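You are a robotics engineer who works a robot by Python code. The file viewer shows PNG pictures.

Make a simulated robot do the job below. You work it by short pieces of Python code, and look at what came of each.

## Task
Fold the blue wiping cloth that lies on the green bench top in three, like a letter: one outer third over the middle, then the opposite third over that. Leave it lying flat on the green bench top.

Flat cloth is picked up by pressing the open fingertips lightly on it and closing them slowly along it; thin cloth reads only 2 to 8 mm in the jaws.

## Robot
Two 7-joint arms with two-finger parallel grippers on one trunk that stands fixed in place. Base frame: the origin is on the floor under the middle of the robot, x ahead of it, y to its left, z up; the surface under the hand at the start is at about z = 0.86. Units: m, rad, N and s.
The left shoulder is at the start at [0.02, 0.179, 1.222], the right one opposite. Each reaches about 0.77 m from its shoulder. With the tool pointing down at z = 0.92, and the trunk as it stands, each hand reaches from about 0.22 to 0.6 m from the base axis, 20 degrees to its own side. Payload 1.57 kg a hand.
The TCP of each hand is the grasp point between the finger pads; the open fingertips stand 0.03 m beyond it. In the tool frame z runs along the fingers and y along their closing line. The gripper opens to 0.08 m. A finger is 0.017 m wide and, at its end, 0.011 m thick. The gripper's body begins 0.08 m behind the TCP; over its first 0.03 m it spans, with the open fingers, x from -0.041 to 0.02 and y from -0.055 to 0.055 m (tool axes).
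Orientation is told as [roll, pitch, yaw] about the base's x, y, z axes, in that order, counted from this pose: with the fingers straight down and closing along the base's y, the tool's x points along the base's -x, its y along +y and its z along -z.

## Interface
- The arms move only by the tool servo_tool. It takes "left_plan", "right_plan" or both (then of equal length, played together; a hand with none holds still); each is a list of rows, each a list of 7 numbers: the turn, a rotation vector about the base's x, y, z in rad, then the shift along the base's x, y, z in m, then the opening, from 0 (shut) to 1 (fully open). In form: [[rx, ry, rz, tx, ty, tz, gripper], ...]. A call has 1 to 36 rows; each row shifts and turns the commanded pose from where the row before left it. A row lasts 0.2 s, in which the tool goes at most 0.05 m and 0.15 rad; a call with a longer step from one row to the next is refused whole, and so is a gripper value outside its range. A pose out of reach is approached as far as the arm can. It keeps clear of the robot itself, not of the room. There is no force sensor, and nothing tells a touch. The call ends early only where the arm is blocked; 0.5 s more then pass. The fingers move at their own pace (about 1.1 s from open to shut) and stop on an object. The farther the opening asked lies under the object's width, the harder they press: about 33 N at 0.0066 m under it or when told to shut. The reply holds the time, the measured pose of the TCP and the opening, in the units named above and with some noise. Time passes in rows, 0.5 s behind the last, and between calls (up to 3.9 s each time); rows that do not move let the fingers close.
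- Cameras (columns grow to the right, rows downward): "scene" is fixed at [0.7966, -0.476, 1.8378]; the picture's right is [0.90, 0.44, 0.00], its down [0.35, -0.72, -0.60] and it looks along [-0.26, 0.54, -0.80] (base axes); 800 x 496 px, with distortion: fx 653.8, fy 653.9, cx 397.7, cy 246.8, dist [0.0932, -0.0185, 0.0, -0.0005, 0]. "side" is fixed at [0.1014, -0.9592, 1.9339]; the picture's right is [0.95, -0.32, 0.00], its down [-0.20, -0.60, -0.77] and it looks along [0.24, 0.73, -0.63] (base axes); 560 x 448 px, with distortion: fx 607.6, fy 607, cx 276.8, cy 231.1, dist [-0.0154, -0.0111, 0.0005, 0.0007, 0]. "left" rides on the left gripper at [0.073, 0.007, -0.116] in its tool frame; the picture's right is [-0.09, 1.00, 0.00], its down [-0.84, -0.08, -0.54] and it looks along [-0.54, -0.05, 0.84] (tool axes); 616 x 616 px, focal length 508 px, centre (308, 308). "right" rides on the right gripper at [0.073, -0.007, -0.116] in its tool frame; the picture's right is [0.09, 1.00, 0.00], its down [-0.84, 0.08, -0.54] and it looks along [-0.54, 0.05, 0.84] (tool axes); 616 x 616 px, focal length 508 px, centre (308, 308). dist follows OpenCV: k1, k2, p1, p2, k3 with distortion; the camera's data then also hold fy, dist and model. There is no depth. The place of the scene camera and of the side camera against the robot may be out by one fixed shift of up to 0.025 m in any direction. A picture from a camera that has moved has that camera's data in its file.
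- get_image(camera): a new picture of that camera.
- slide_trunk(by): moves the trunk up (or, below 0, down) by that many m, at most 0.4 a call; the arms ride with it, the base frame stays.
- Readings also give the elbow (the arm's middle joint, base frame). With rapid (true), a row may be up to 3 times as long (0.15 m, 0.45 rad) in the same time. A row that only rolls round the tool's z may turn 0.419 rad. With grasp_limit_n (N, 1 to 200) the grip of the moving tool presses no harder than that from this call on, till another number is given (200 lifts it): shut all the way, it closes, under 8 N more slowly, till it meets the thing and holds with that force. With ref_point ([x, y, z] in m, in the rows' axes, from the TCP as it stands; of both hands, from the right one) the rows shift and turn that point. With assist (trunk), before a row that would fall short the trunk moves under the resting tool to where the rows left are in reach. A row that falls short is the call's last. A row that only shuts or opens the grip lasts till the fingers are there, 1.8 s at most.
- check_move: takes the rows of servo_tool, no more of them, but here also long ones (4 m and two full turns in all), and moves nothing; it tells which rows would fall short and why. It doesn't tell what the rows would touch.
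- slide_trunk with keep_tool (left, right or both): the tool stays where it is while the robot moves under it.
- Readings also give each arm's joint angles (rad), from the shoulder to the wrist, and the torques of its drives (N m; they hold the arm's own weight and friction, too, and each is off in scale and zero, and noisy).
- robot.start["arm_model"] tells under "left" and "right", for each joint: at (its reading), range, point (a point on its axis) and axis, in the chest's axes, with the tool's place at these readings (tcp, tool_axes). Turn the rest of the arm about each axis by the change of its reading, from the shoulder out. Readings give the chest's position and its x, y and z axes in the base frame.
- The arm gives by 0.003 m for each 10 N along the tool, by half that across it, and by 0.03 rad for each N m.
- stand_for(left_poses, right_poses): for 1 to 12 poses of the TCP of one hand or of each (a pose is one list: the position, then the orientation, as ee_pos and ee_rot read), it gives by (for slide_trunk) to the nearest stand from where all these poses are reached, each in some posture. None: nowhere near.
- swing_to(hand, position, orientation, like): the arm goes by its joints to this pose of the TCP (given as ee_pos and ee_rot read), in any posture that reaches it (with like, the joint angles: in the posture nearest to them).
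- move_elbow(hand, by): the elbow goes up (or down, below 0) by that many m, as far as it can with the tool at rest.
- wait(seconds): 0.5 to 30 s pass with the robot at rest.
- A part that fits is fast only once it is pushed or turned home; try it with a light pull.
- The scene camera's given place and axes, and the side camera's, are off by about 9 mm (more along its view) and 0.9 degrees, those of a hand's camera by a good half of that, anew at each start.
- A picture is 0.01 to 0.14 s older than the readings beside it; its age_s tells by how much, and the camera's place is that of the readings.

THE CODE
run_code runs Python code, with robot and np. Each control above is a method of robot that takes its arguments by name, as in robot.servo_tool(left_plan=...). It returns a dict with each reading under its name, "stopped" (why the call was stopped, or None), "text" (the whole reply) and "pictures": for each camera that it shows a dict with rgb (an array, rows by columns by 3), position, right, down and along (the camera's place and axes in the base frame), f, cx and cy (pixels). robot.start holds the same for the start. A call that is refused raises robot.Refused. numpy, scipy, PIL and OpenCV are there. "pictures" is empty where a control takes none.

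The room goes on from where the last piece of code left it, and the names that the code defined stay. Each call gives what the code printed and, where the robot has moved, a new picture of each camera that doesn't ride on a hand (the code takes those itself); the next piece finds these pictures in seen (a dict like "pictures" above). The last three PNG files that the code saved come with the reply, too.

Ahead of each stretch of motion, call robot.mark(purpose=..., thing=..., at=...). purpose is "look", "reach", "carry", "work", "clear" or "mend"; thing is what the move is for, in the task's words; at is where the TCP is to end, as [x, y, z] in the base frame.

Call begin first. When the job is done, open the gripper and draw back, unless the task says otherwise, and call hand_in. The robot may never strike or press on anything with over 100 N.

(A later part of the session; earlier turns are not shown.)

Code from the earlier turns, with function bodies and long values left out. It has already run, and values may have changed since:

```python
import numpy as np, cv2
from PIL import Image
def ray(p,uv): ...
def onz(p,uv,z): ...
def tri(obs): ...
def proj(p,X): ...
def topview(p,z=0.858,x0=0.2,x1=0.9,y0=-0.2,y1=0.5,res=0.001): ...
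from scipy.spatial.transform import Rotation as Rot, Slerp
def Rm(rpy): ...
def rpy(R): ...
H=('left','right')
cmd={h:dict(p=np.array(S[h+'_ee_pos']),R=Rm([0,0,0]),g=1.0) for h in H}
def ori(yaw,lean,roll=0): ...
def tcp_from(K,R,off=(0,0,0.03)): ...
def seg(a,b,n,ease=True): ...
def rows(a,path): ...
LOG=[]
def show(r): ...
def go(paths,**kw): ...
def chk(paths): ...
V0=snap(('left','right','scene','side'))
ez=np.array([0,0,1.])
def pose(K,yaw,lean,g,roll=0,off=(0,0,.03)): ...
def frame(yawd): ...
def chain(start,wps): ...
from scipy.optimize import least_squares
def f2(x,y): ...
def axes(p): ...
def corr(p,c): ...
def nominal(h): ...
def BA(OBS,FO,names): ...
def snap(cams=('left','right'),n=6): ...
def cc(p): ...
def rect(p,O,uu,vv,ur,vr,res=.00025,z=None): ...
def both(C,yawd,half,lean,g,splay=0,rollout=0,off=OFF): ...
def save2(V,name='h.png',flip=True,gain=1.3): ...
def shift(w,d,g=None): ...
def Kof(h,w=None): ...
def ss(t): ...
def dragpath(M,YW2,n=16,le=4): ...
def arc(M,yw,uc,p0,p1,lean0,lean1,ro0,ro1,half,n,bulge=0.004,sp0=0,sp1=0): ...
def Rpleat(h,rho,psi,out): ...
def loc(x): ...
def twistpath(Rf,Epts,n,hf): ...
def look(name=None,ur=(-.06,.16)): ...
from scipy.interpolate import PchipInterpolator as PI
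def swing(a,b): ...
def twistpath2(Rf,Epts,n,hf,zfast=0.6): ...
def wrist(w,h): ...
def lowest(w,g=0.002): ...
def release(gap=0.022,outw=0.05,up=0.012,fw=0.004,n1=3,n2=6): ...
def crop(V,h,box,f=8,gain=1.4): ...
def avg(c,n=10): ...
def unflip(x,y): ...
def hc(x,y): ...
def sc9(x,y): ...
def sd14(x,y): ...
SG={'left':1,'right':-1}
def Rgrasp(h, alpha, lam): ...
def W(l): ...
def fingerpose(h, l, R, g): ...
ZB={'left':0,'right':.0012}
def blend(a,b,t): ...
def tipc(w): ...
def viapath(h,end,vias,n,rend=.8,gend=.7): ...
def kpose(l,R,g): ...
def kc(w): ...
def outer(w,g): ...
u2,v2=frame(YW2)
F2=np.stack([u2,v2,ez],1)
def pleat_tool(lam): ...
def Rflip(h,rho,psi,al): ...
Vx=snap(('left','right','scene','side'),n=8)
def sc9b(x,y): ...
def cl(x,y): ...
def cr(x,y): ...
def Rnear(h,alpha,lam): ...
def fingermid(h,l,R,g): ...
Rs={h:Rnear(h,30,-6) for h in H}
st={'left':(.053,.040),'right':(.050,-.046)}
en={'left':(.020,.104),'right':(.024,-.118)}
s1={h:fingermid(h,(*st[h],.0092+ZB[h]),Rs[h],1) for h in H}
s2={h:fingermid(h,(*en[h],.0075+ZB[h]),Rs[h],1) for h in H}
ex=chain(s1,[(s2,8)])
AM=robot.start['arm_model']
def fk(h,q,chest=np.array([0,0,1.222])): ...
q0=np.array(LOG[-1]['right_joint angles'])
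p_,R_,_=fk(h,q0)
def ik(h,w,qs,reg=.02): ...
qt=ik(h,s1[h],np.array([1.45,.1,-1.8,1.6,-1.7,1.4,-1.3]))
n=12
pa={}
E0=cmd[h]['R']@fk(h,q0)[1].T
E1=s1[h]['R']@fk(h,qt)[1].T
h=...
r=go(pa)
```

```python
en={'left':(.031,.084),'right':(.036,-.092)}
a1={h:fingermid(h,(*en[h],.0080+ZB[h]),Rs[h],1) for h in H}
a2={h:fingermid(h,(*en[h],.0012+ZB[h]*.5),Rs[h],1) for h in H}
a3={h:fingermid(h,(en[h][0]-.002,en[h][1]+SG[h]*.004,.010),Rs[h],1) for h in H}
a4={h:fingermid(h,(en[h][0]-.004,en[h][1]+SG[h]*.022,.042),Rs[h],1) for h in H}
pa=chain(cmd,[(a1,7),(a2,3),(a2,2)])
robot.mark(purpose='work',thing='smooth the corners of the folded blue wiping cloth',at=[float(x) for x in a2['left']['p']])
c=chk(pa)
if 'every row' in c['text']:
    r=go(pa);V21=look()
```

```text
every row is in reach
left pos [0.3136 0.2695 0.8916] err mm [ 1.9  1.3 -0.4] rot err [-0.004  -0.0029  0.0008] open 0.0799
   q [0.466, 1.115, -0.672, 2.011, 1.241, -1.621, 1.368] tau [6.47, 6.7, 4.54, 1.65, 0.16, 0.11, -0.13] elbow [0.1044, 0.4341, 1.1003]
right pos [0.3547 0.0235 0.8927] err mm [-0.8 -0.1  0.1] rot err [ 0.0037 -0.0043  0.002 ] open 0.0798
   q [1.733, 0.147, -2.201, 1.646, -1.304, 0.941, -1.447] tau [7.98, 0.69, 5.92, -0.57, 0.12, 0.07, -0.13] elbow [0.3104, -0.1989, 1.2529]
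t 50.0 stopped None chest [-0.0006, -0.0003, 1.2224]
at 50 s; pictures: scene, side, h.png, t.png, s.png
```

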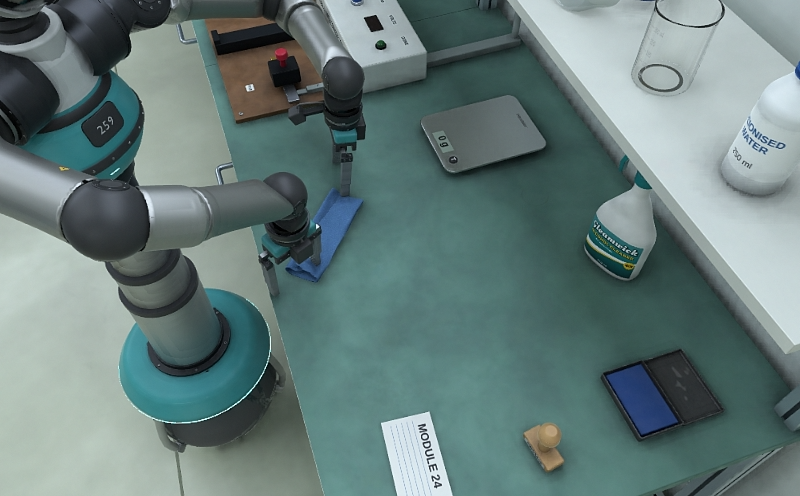

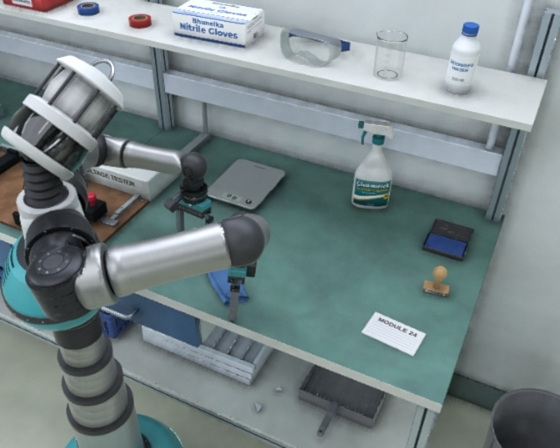

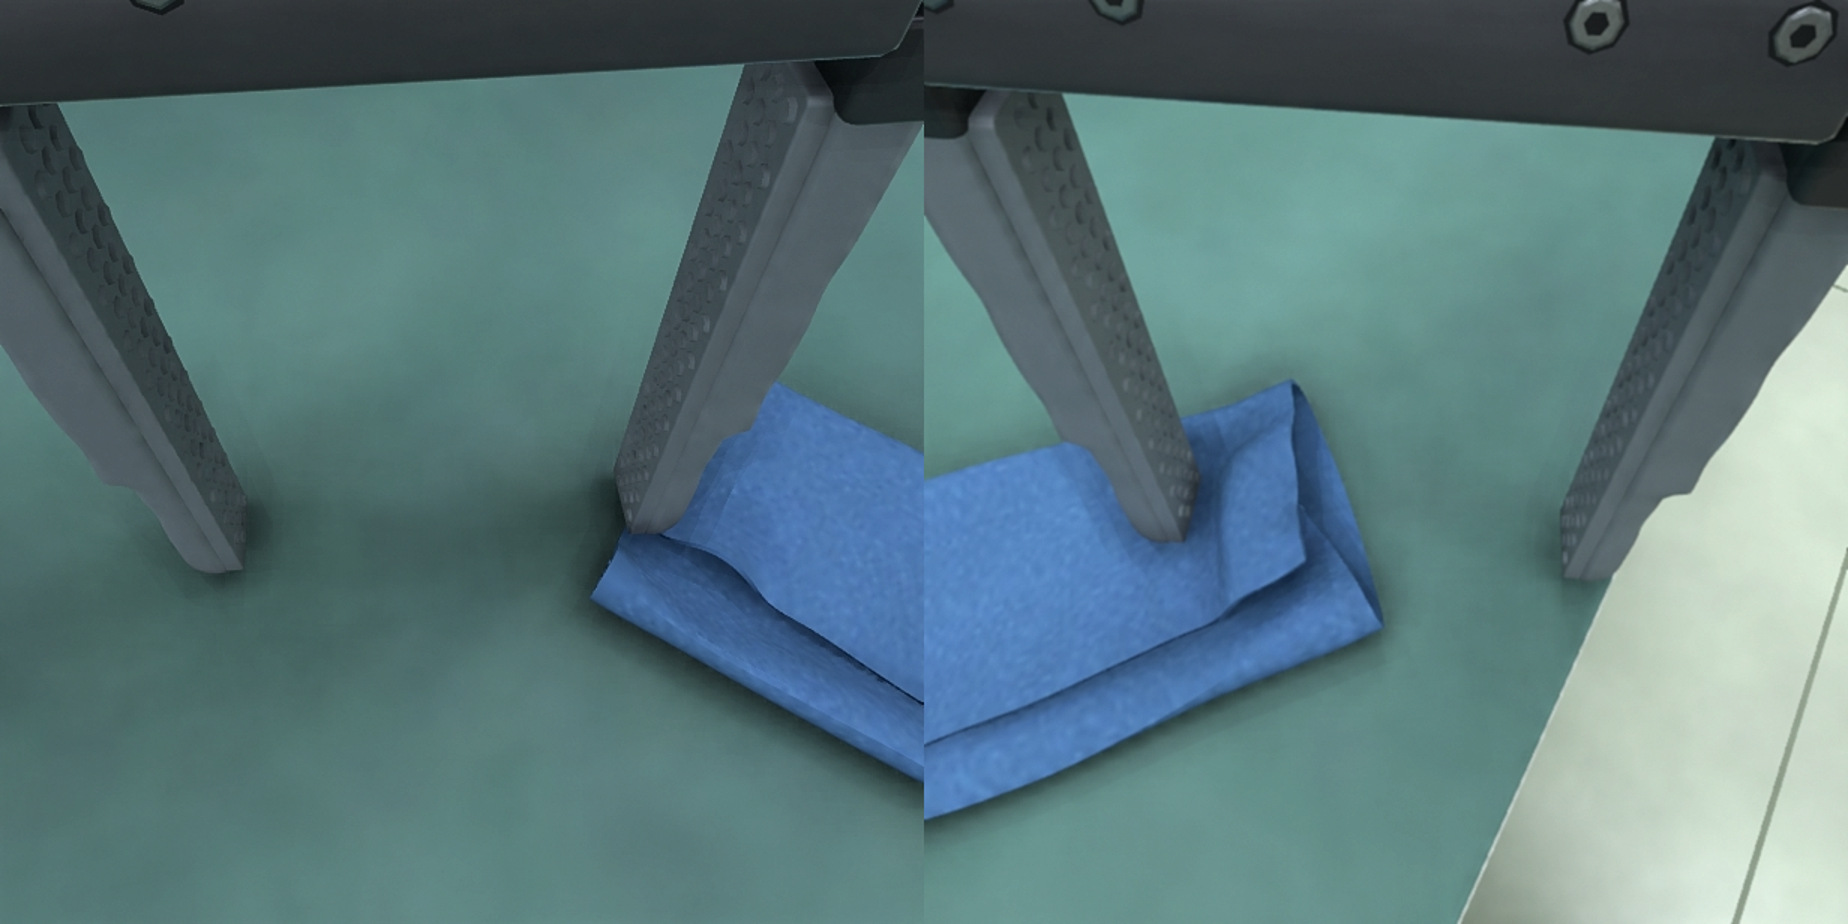

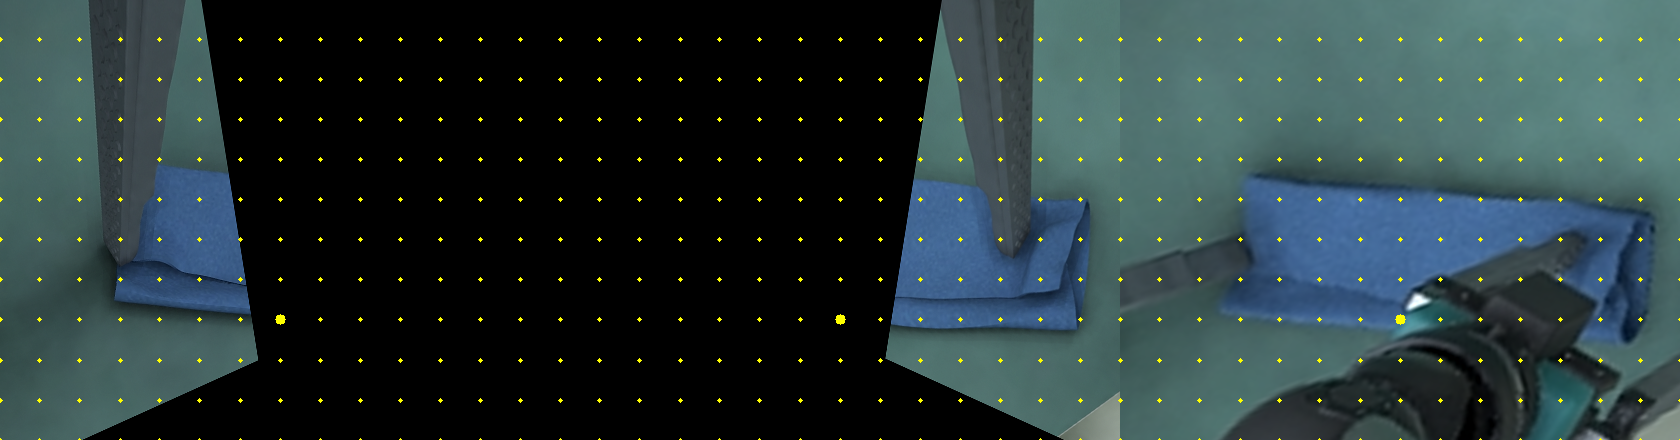

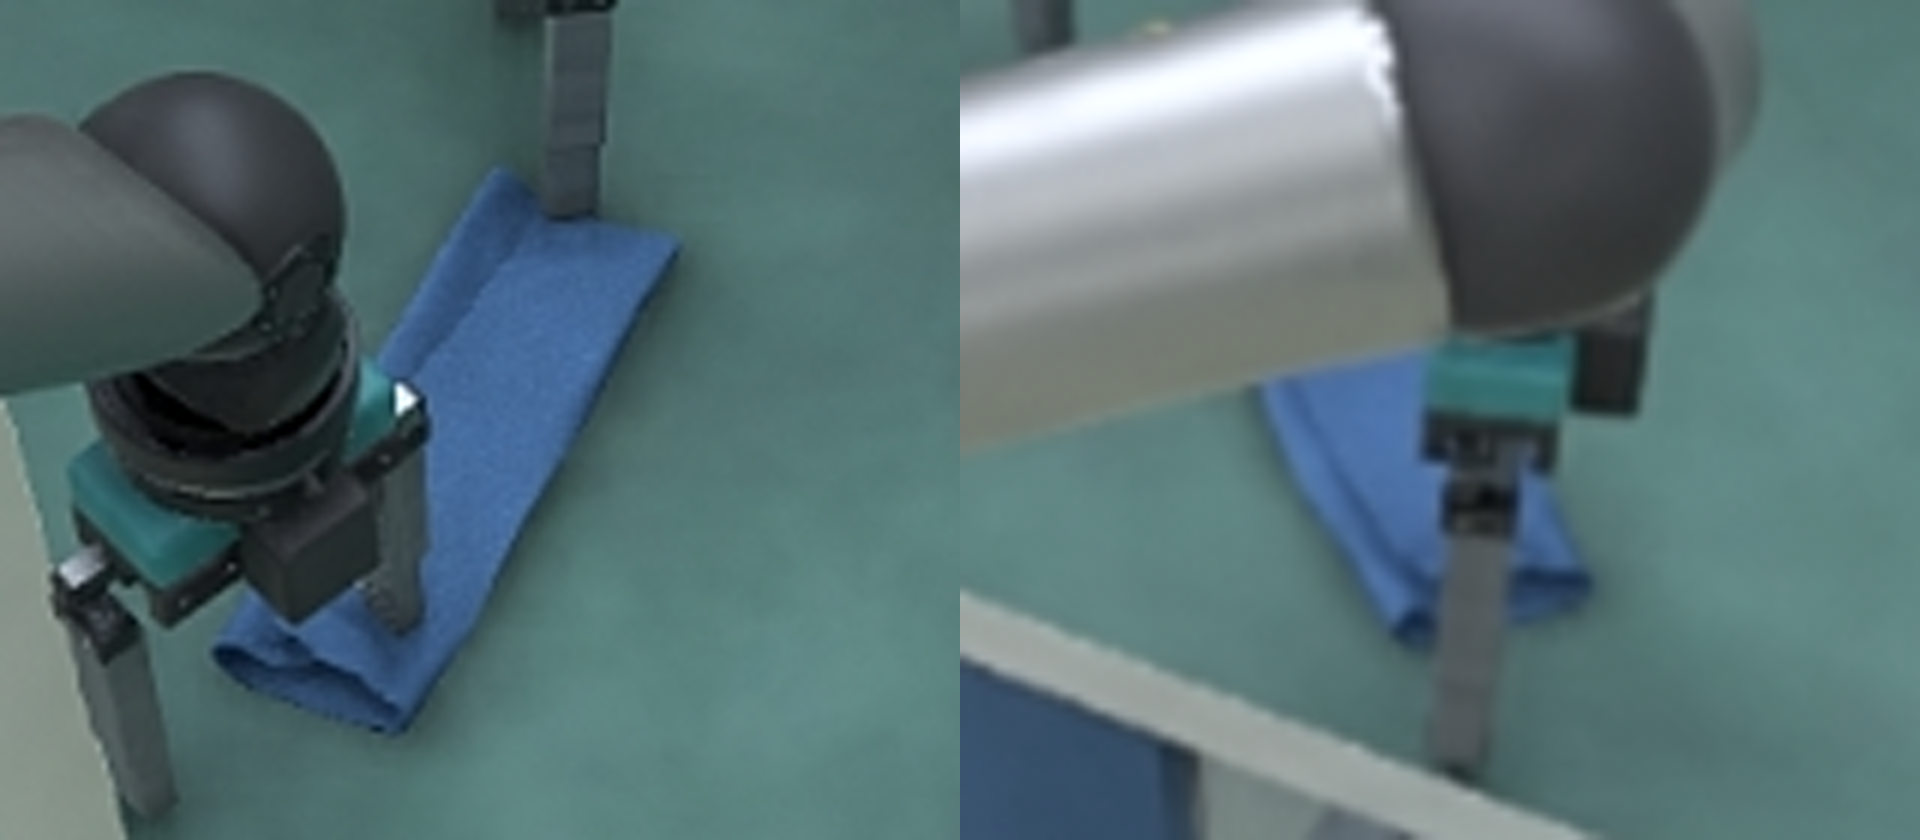

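```python
L1=dict(cmd['left']);L1['p']=L1['p']-0.0025*ez
b0=fingermid('right',(.034,-.096,.0062),Rs['right'],1)
b1=fingermid('right',(.024,-.114,.0058),Rs['right'],1)
b2=fingermid('right',(.024,-.114,.0012),Rs['right'],1)
pa=chain(cmd,[({'left':L1,'right':b0},2),({'left':L1,'right':b1},4),({'left':L1,'right':b2},2),({'left':L1,'right':b2},1)])
robot.mark(purpose='work',thing='smooth the right corner of the folded blue wiping cloth',at=[float(x) for x in b2['p']])
r=go(pa);V22=look()
```

```text
left pos [0.3137 0.2688 0.8915] err mm [2.  0.6 2. ] rot err [-0.0046 -0.0085  0.0002] open 0.0799
   q [0.463, 1.117, -0.668, 2.009, 1.241, -1.613, 1.363] tau [5.67, 5.9, 3.39, 1.05, -0.05, -0.08, -0.08] elbow [0.1047, 0.4332, 1.1053]
right pos [0.3459 0.0005 0.8928] err mm [-1.2  0.5  0.8] rot err [ 0.0027 -0.004   0.0031] open 0.0798
   q [1.754, 0.216, -2.227, 1.735, -1.344, 0.918, -1.428] tau [7.17, 0.82, 5.58, -0.46, 0.06, 0.15, -0.2] elbow [0.3055, -0.2176, 1.2571]
t 51.9 stopped None chest [-0.0008, -0.0004, 1.2224]
at 52 s; pictures: scene, side, h.png, t.png, s.png
```

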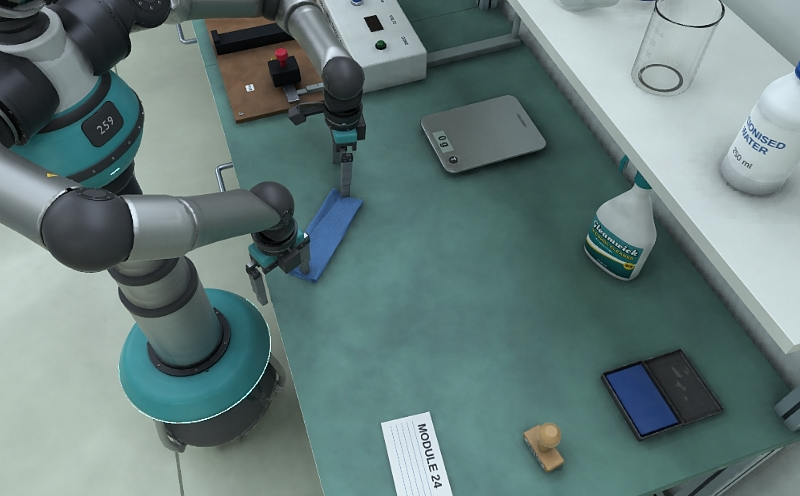

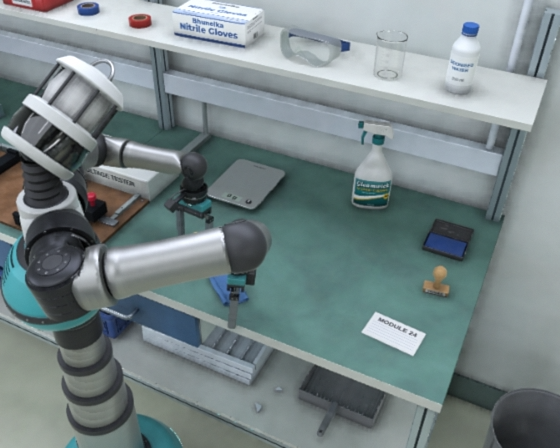

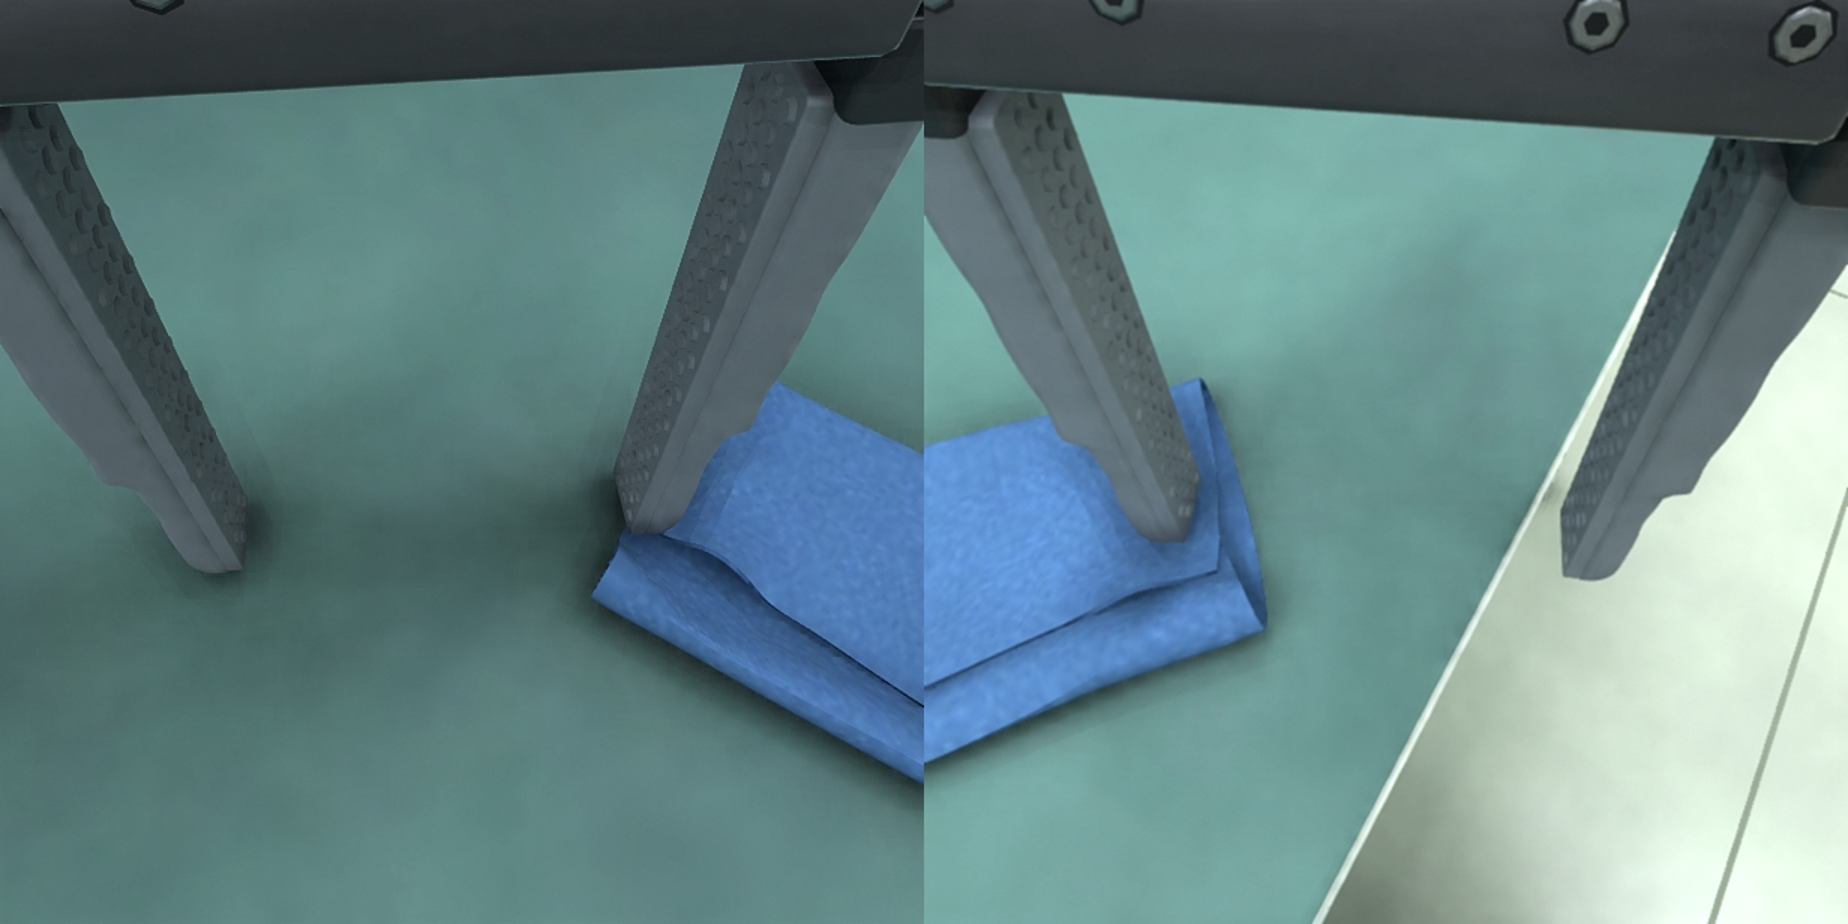

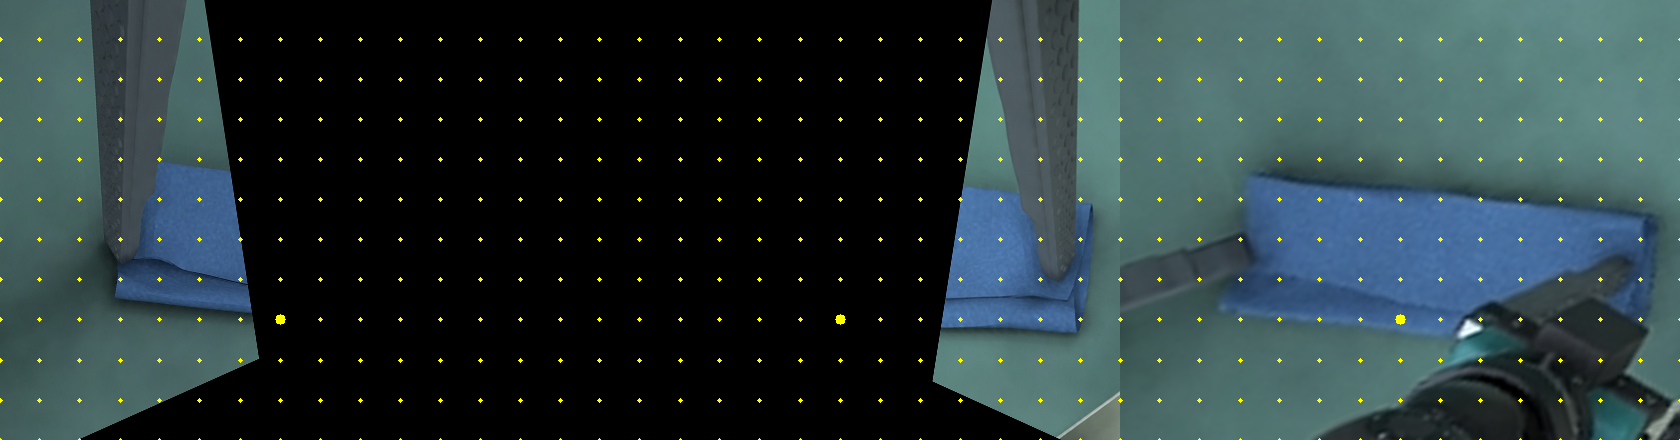

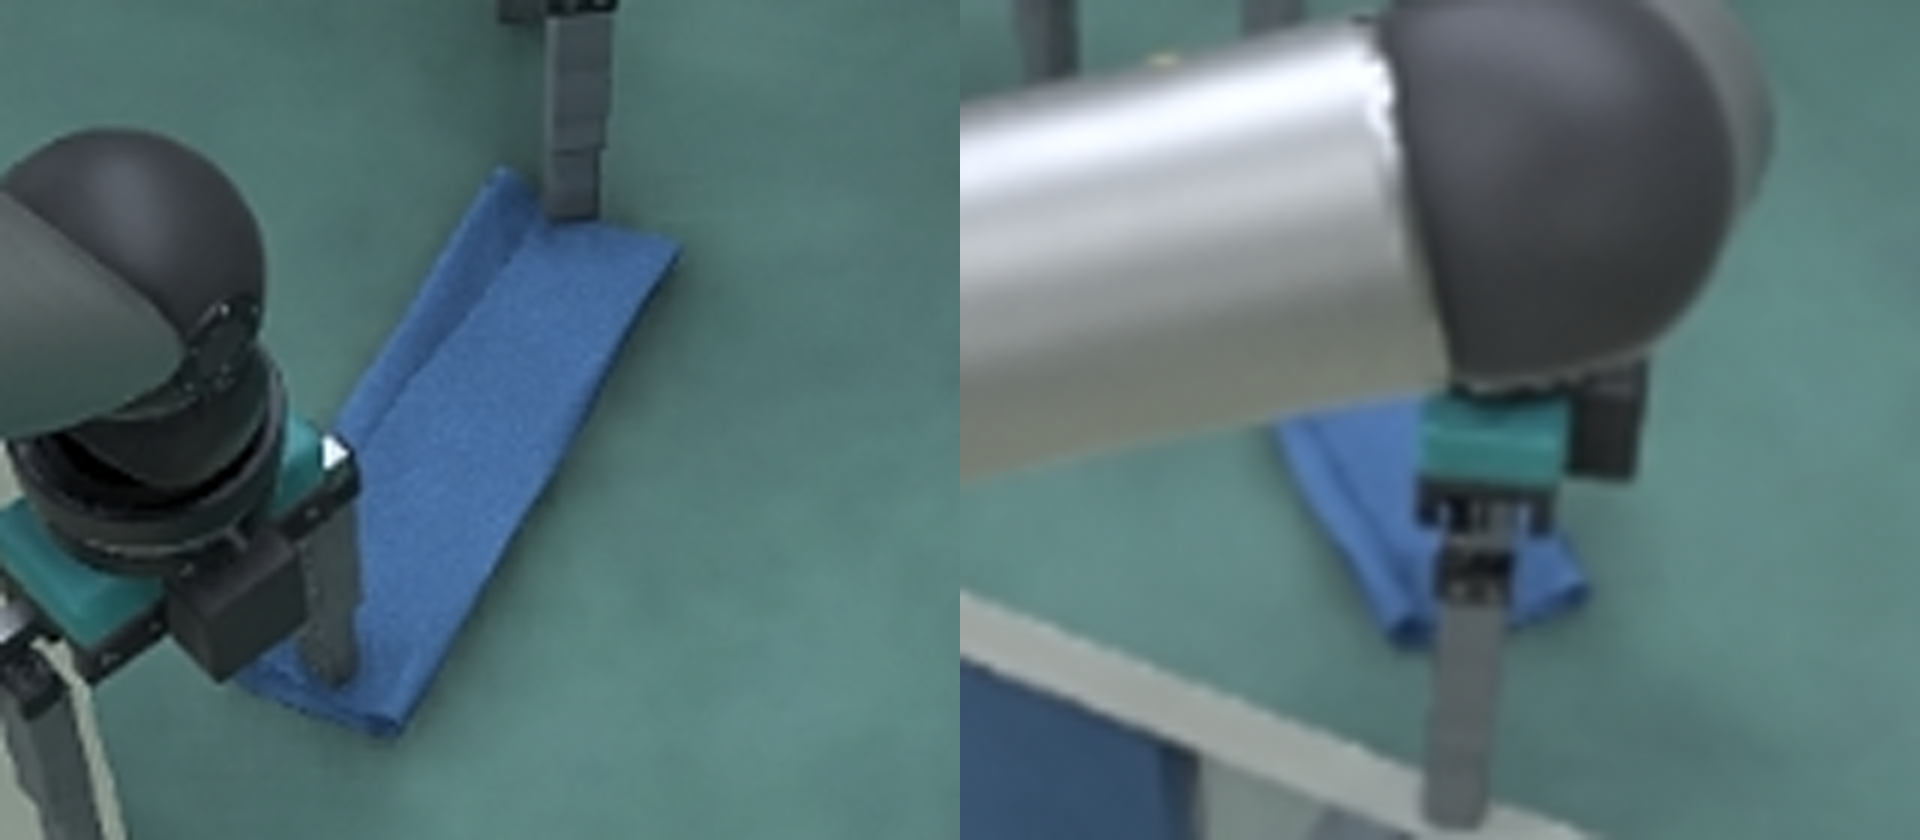

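```python
e1=shift(cmd,0.016*ez)
e2=shift(cmd,{'left':0.125*ez+0.035*v2+0.03*u2,'right':0.125*ez-0.045*v2})
pa={}
for h in H:
    f=PI([0,.3,1],[cmd[h]['p'],e1[h]['p'],e2[h]['p']]);pa[h]=[dict(p=f(t),R=cmd[h]['R'],g=1) for t in np.arange(1,9)/8]
c=chk(pa)
if 'every row' in c['text']:
    robot.mark(purpose='clear',thing='folded blue wiping cloth',at=[float(x) for x in e2['left']['p']])
    r=go(pa);V23=look()
```

```text
every row is in reach
left pos [0.3378 0.3086 1.0171] err mm [1.9 1.1 2.6] rot err [-0.0026 -0.0031 -0.0003] open 0.08
   q [0.822, 1.21, -0.665, 1.941, 1.511, -1.861, 1.306] tau [8.17, 5.57, 5.89, 0.88, 0.15, -0.05, -0.11] elbow [0.1248, 0.4442, 1.1582]
right pos [ 0.3537 -0.0452  1.0178] err mm [-0.5 -0.8  0.8] rot err [-0.0008  0.0006  0.0036] open 0.0799
   q [2.023, 0.433, -2.124, 1.881, -1.141, 1.133, -1.564] tau [7.74, -0.24, 7.27, -2.18, 0.19, 0.12, -0.23] elbow [0.2733, -0.2796, 1.3342]
t 54.0 stopped None chest [-0.0004, 0.0003, 1.2242]
at 54 s; pictures: scene, side, h.png, t.png, s.png
```

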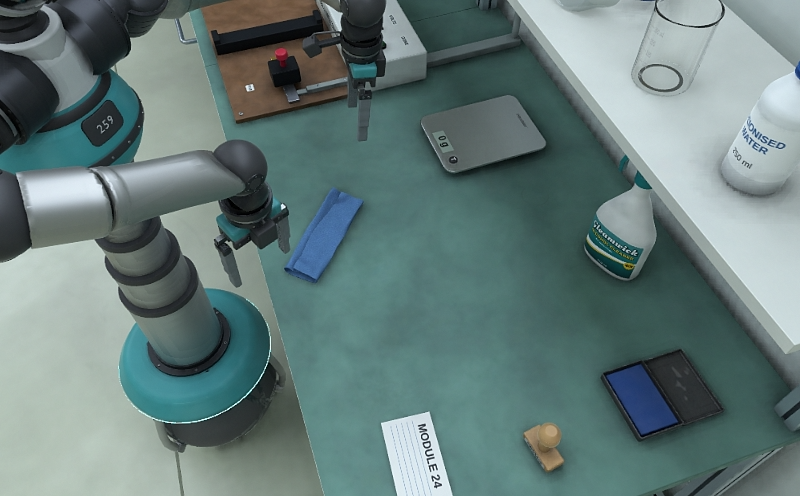

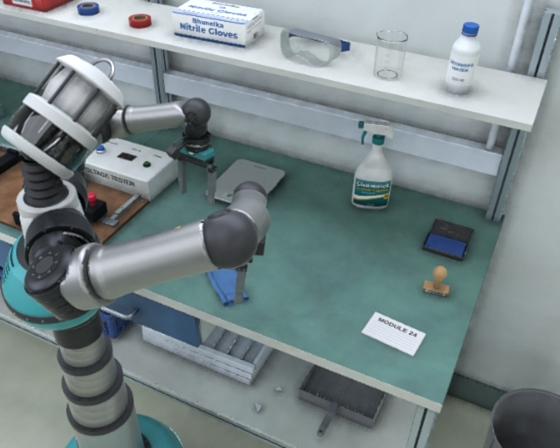

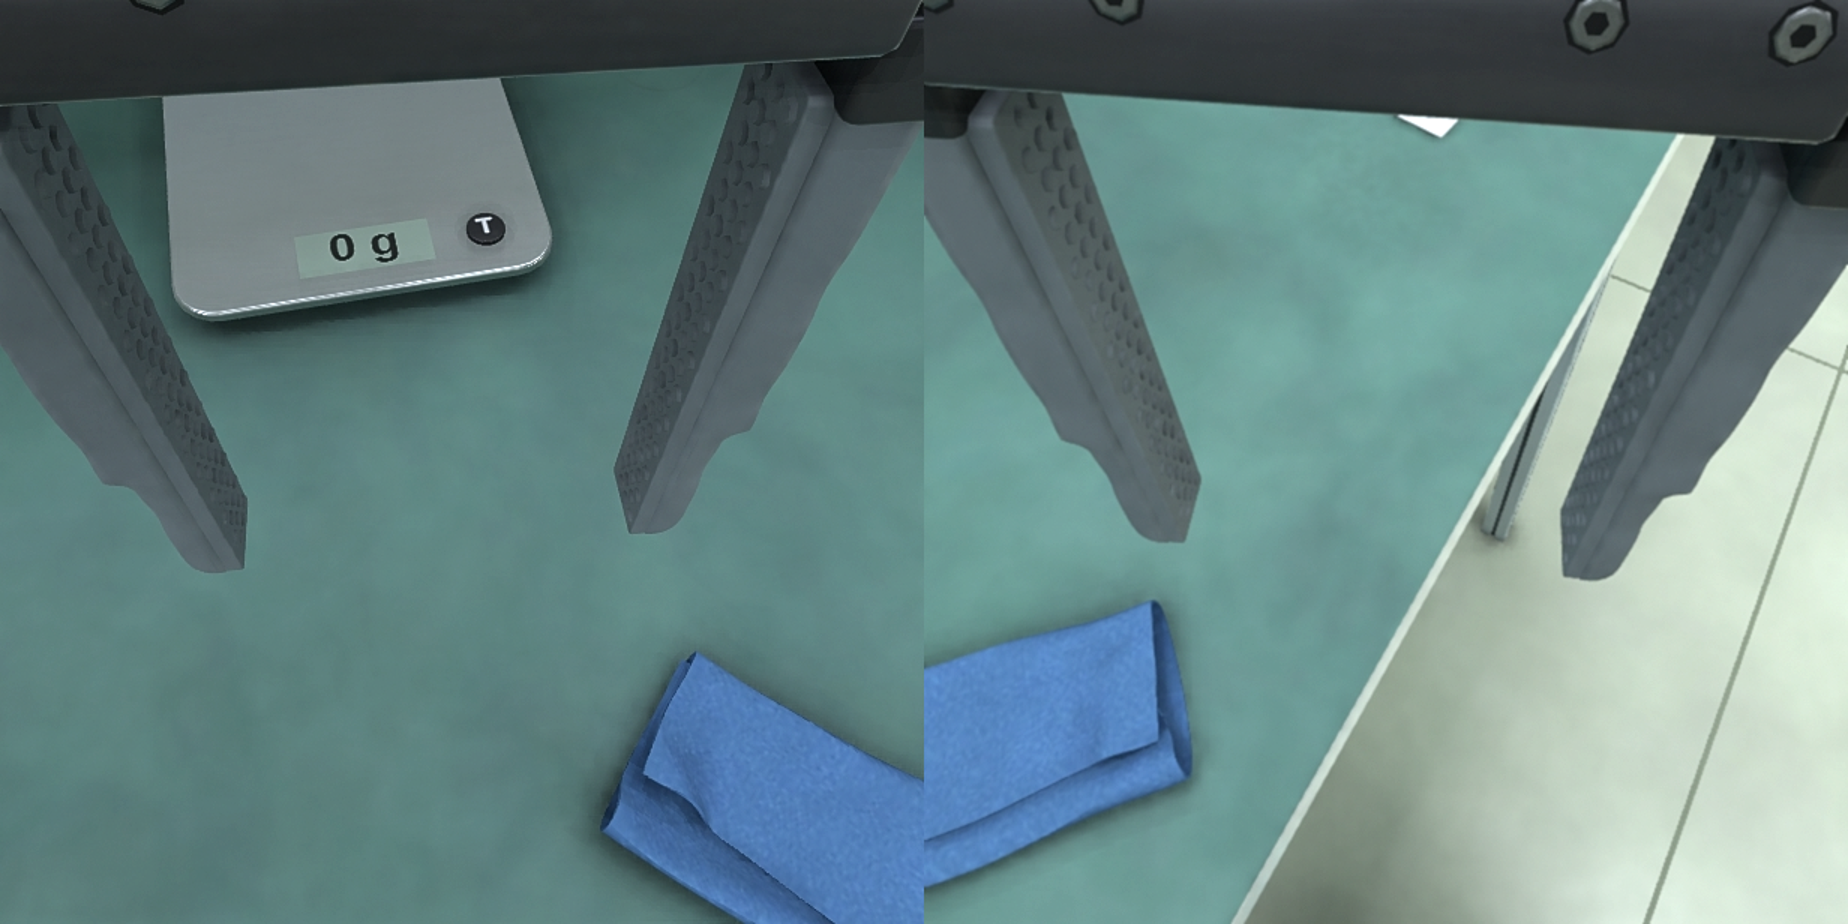

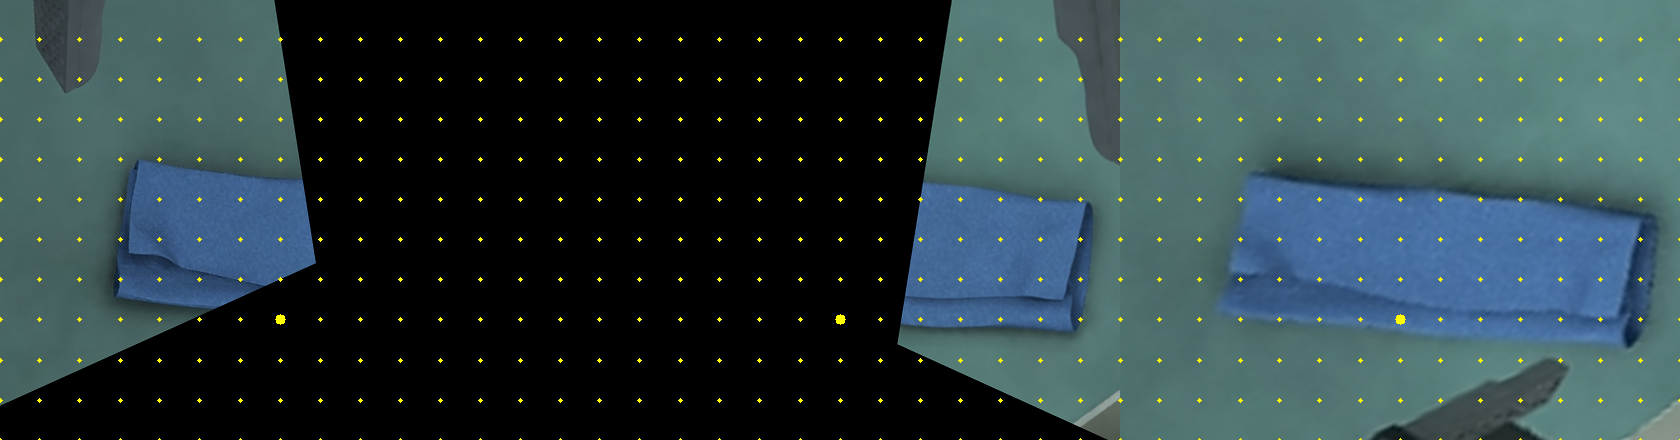

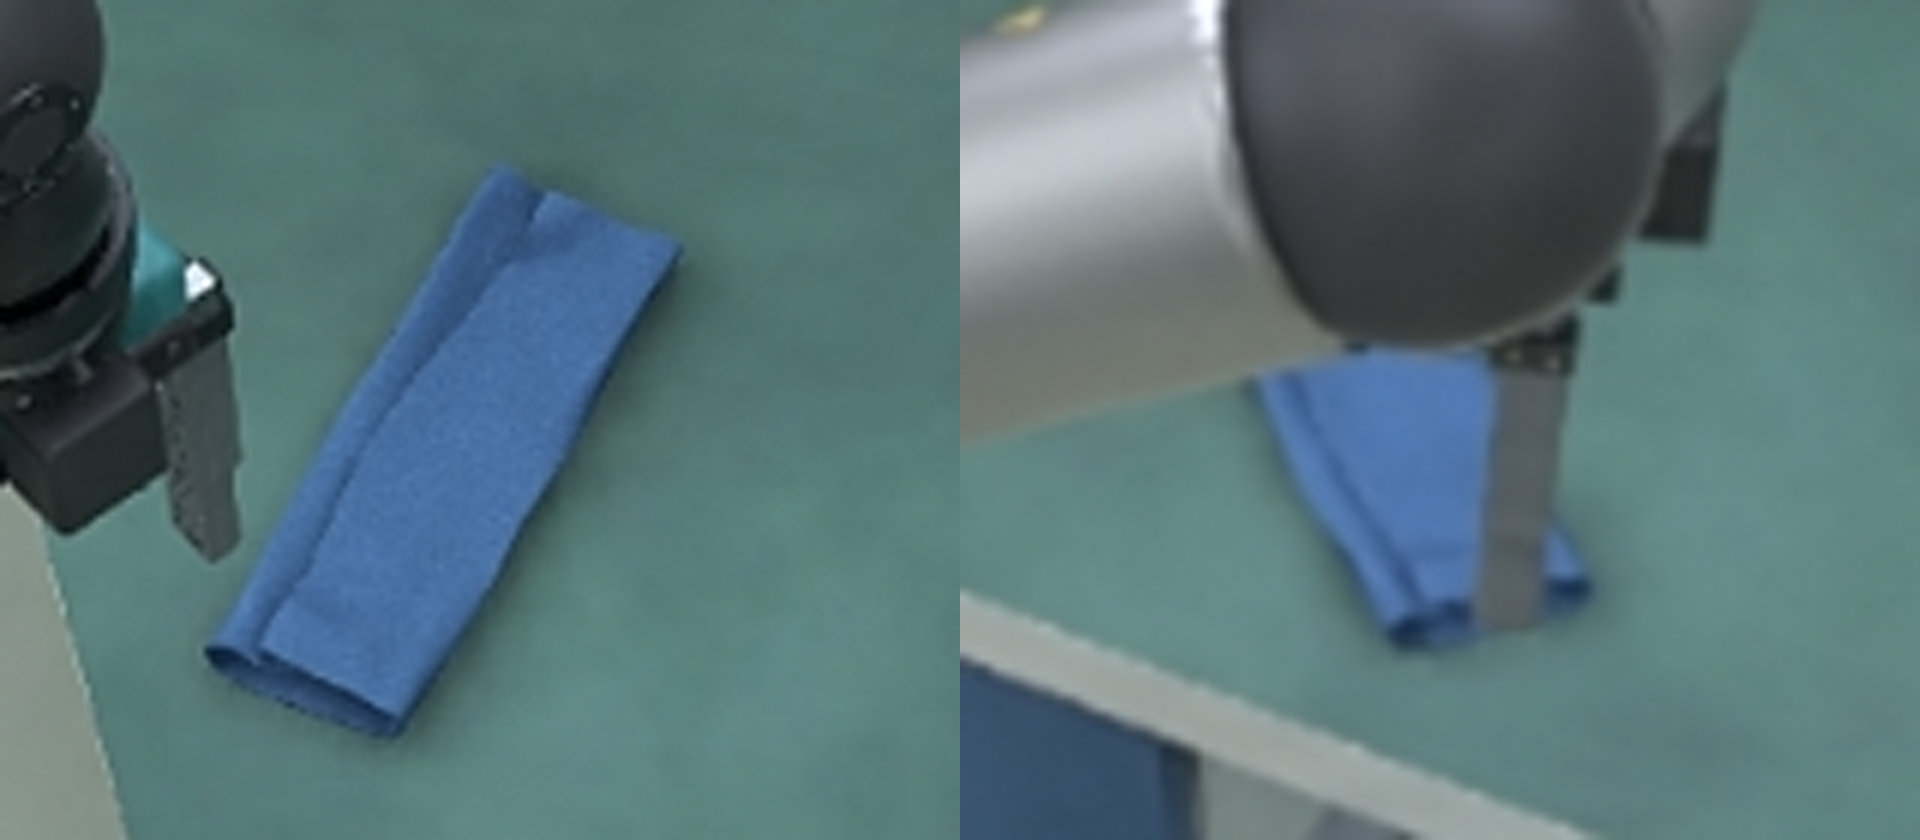

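```python
Vf=snap(('left','right','scene','side'),n=4)
def s6(x,y): return (250+(x+.5)/6-.5,160+(y+.5)/6-.5)
Q={}
for n,o in dict(topL=[('left',hc(644,774)),('scene',s6(548,188))],topR=[('right',hc(1158-924,741)),('scene',s6(263,652))],
 n1L=[('left',hc(601,828)),('scene',s6(500,167))],n2L=[('left',hc(696,652)),('scene',s6(684,246))],
 n1R=[('right',hc(1190-924,778)),('scene',s6(205,654))],n2R=[('right',hc(1155-924,600)),('scene',s6(404,728))]).items():
    x,e=tri([(cc(Vf[c]),uv) for c,uv in o]);Q[n]=x;print(n,x,'above bench',round(x[2]-.8595,4),'from bench edge',round((x[0]+x[1]-.313)/1.414,3))
for a,b in(('n1L','n2L'),('n1R','n2R'),('n1L','n1R'),('topL','n2L'),('topR','n2R')): print(a,b,round(np.linalg.norm((Q[a]-Q[b])[:2]),4))
d=np.abs(Vf['scene']['rgb'].astype(int)-V0['scene']['rgb'].astype(int)).max(2)
Image.fromarray(np.clip(d*3,0,255).astype(np.uint8)).save('d.png')
Image.fromarray(cv2.resize(avg('scene')[178:292,272:376],None,fx=8,fy=8,interpolation=cv2.INTER_LANCZOS4)).save('s.png')
```

```text
topL [0.3346 0.228  0.8735] above bench 0.014 from bench edge 0.177
topR [0.342  0.0358 0.8694] above bench 0.0099 from bench edge 0.046
n1L [0.3142 0.2317 0.8696] above bench 0.0101 from bench edge 0.165
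n2L [0.3819 0.23   0.8667] above bench 0.0072 from bench edge 0.211
n1R [0.3276 0.0271 0.8706] above bench 0.0111 from bench edge 0.029
n2R [0.3918 0.0312 0.8671] above bench 0.0076 from bench edge 0.078
n1L n2L 0.0677
n1R n2R 0.0644
n1L n1R 0.205
topL n2L 0.0473
topR n2R 0.05
at 54 s; pictures: d.png, s.png
```

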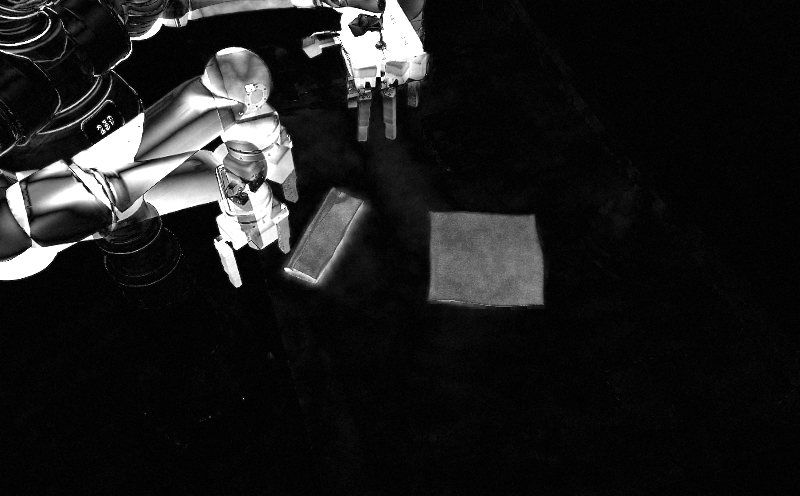

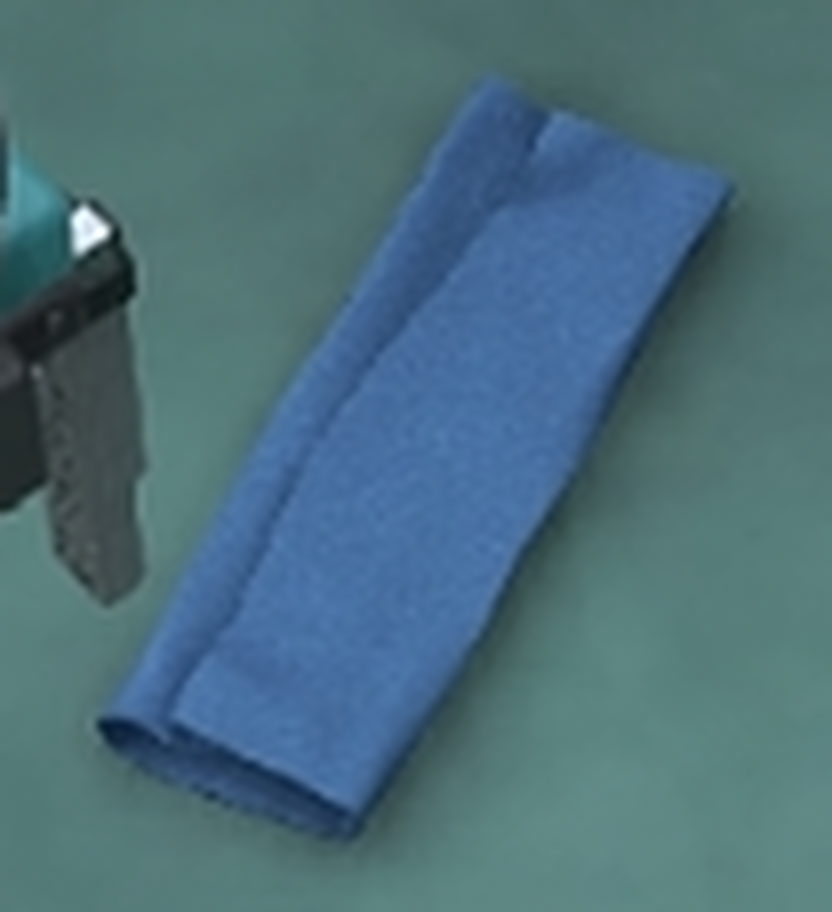

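Request:
hand_in()

```text
Handed in.
```

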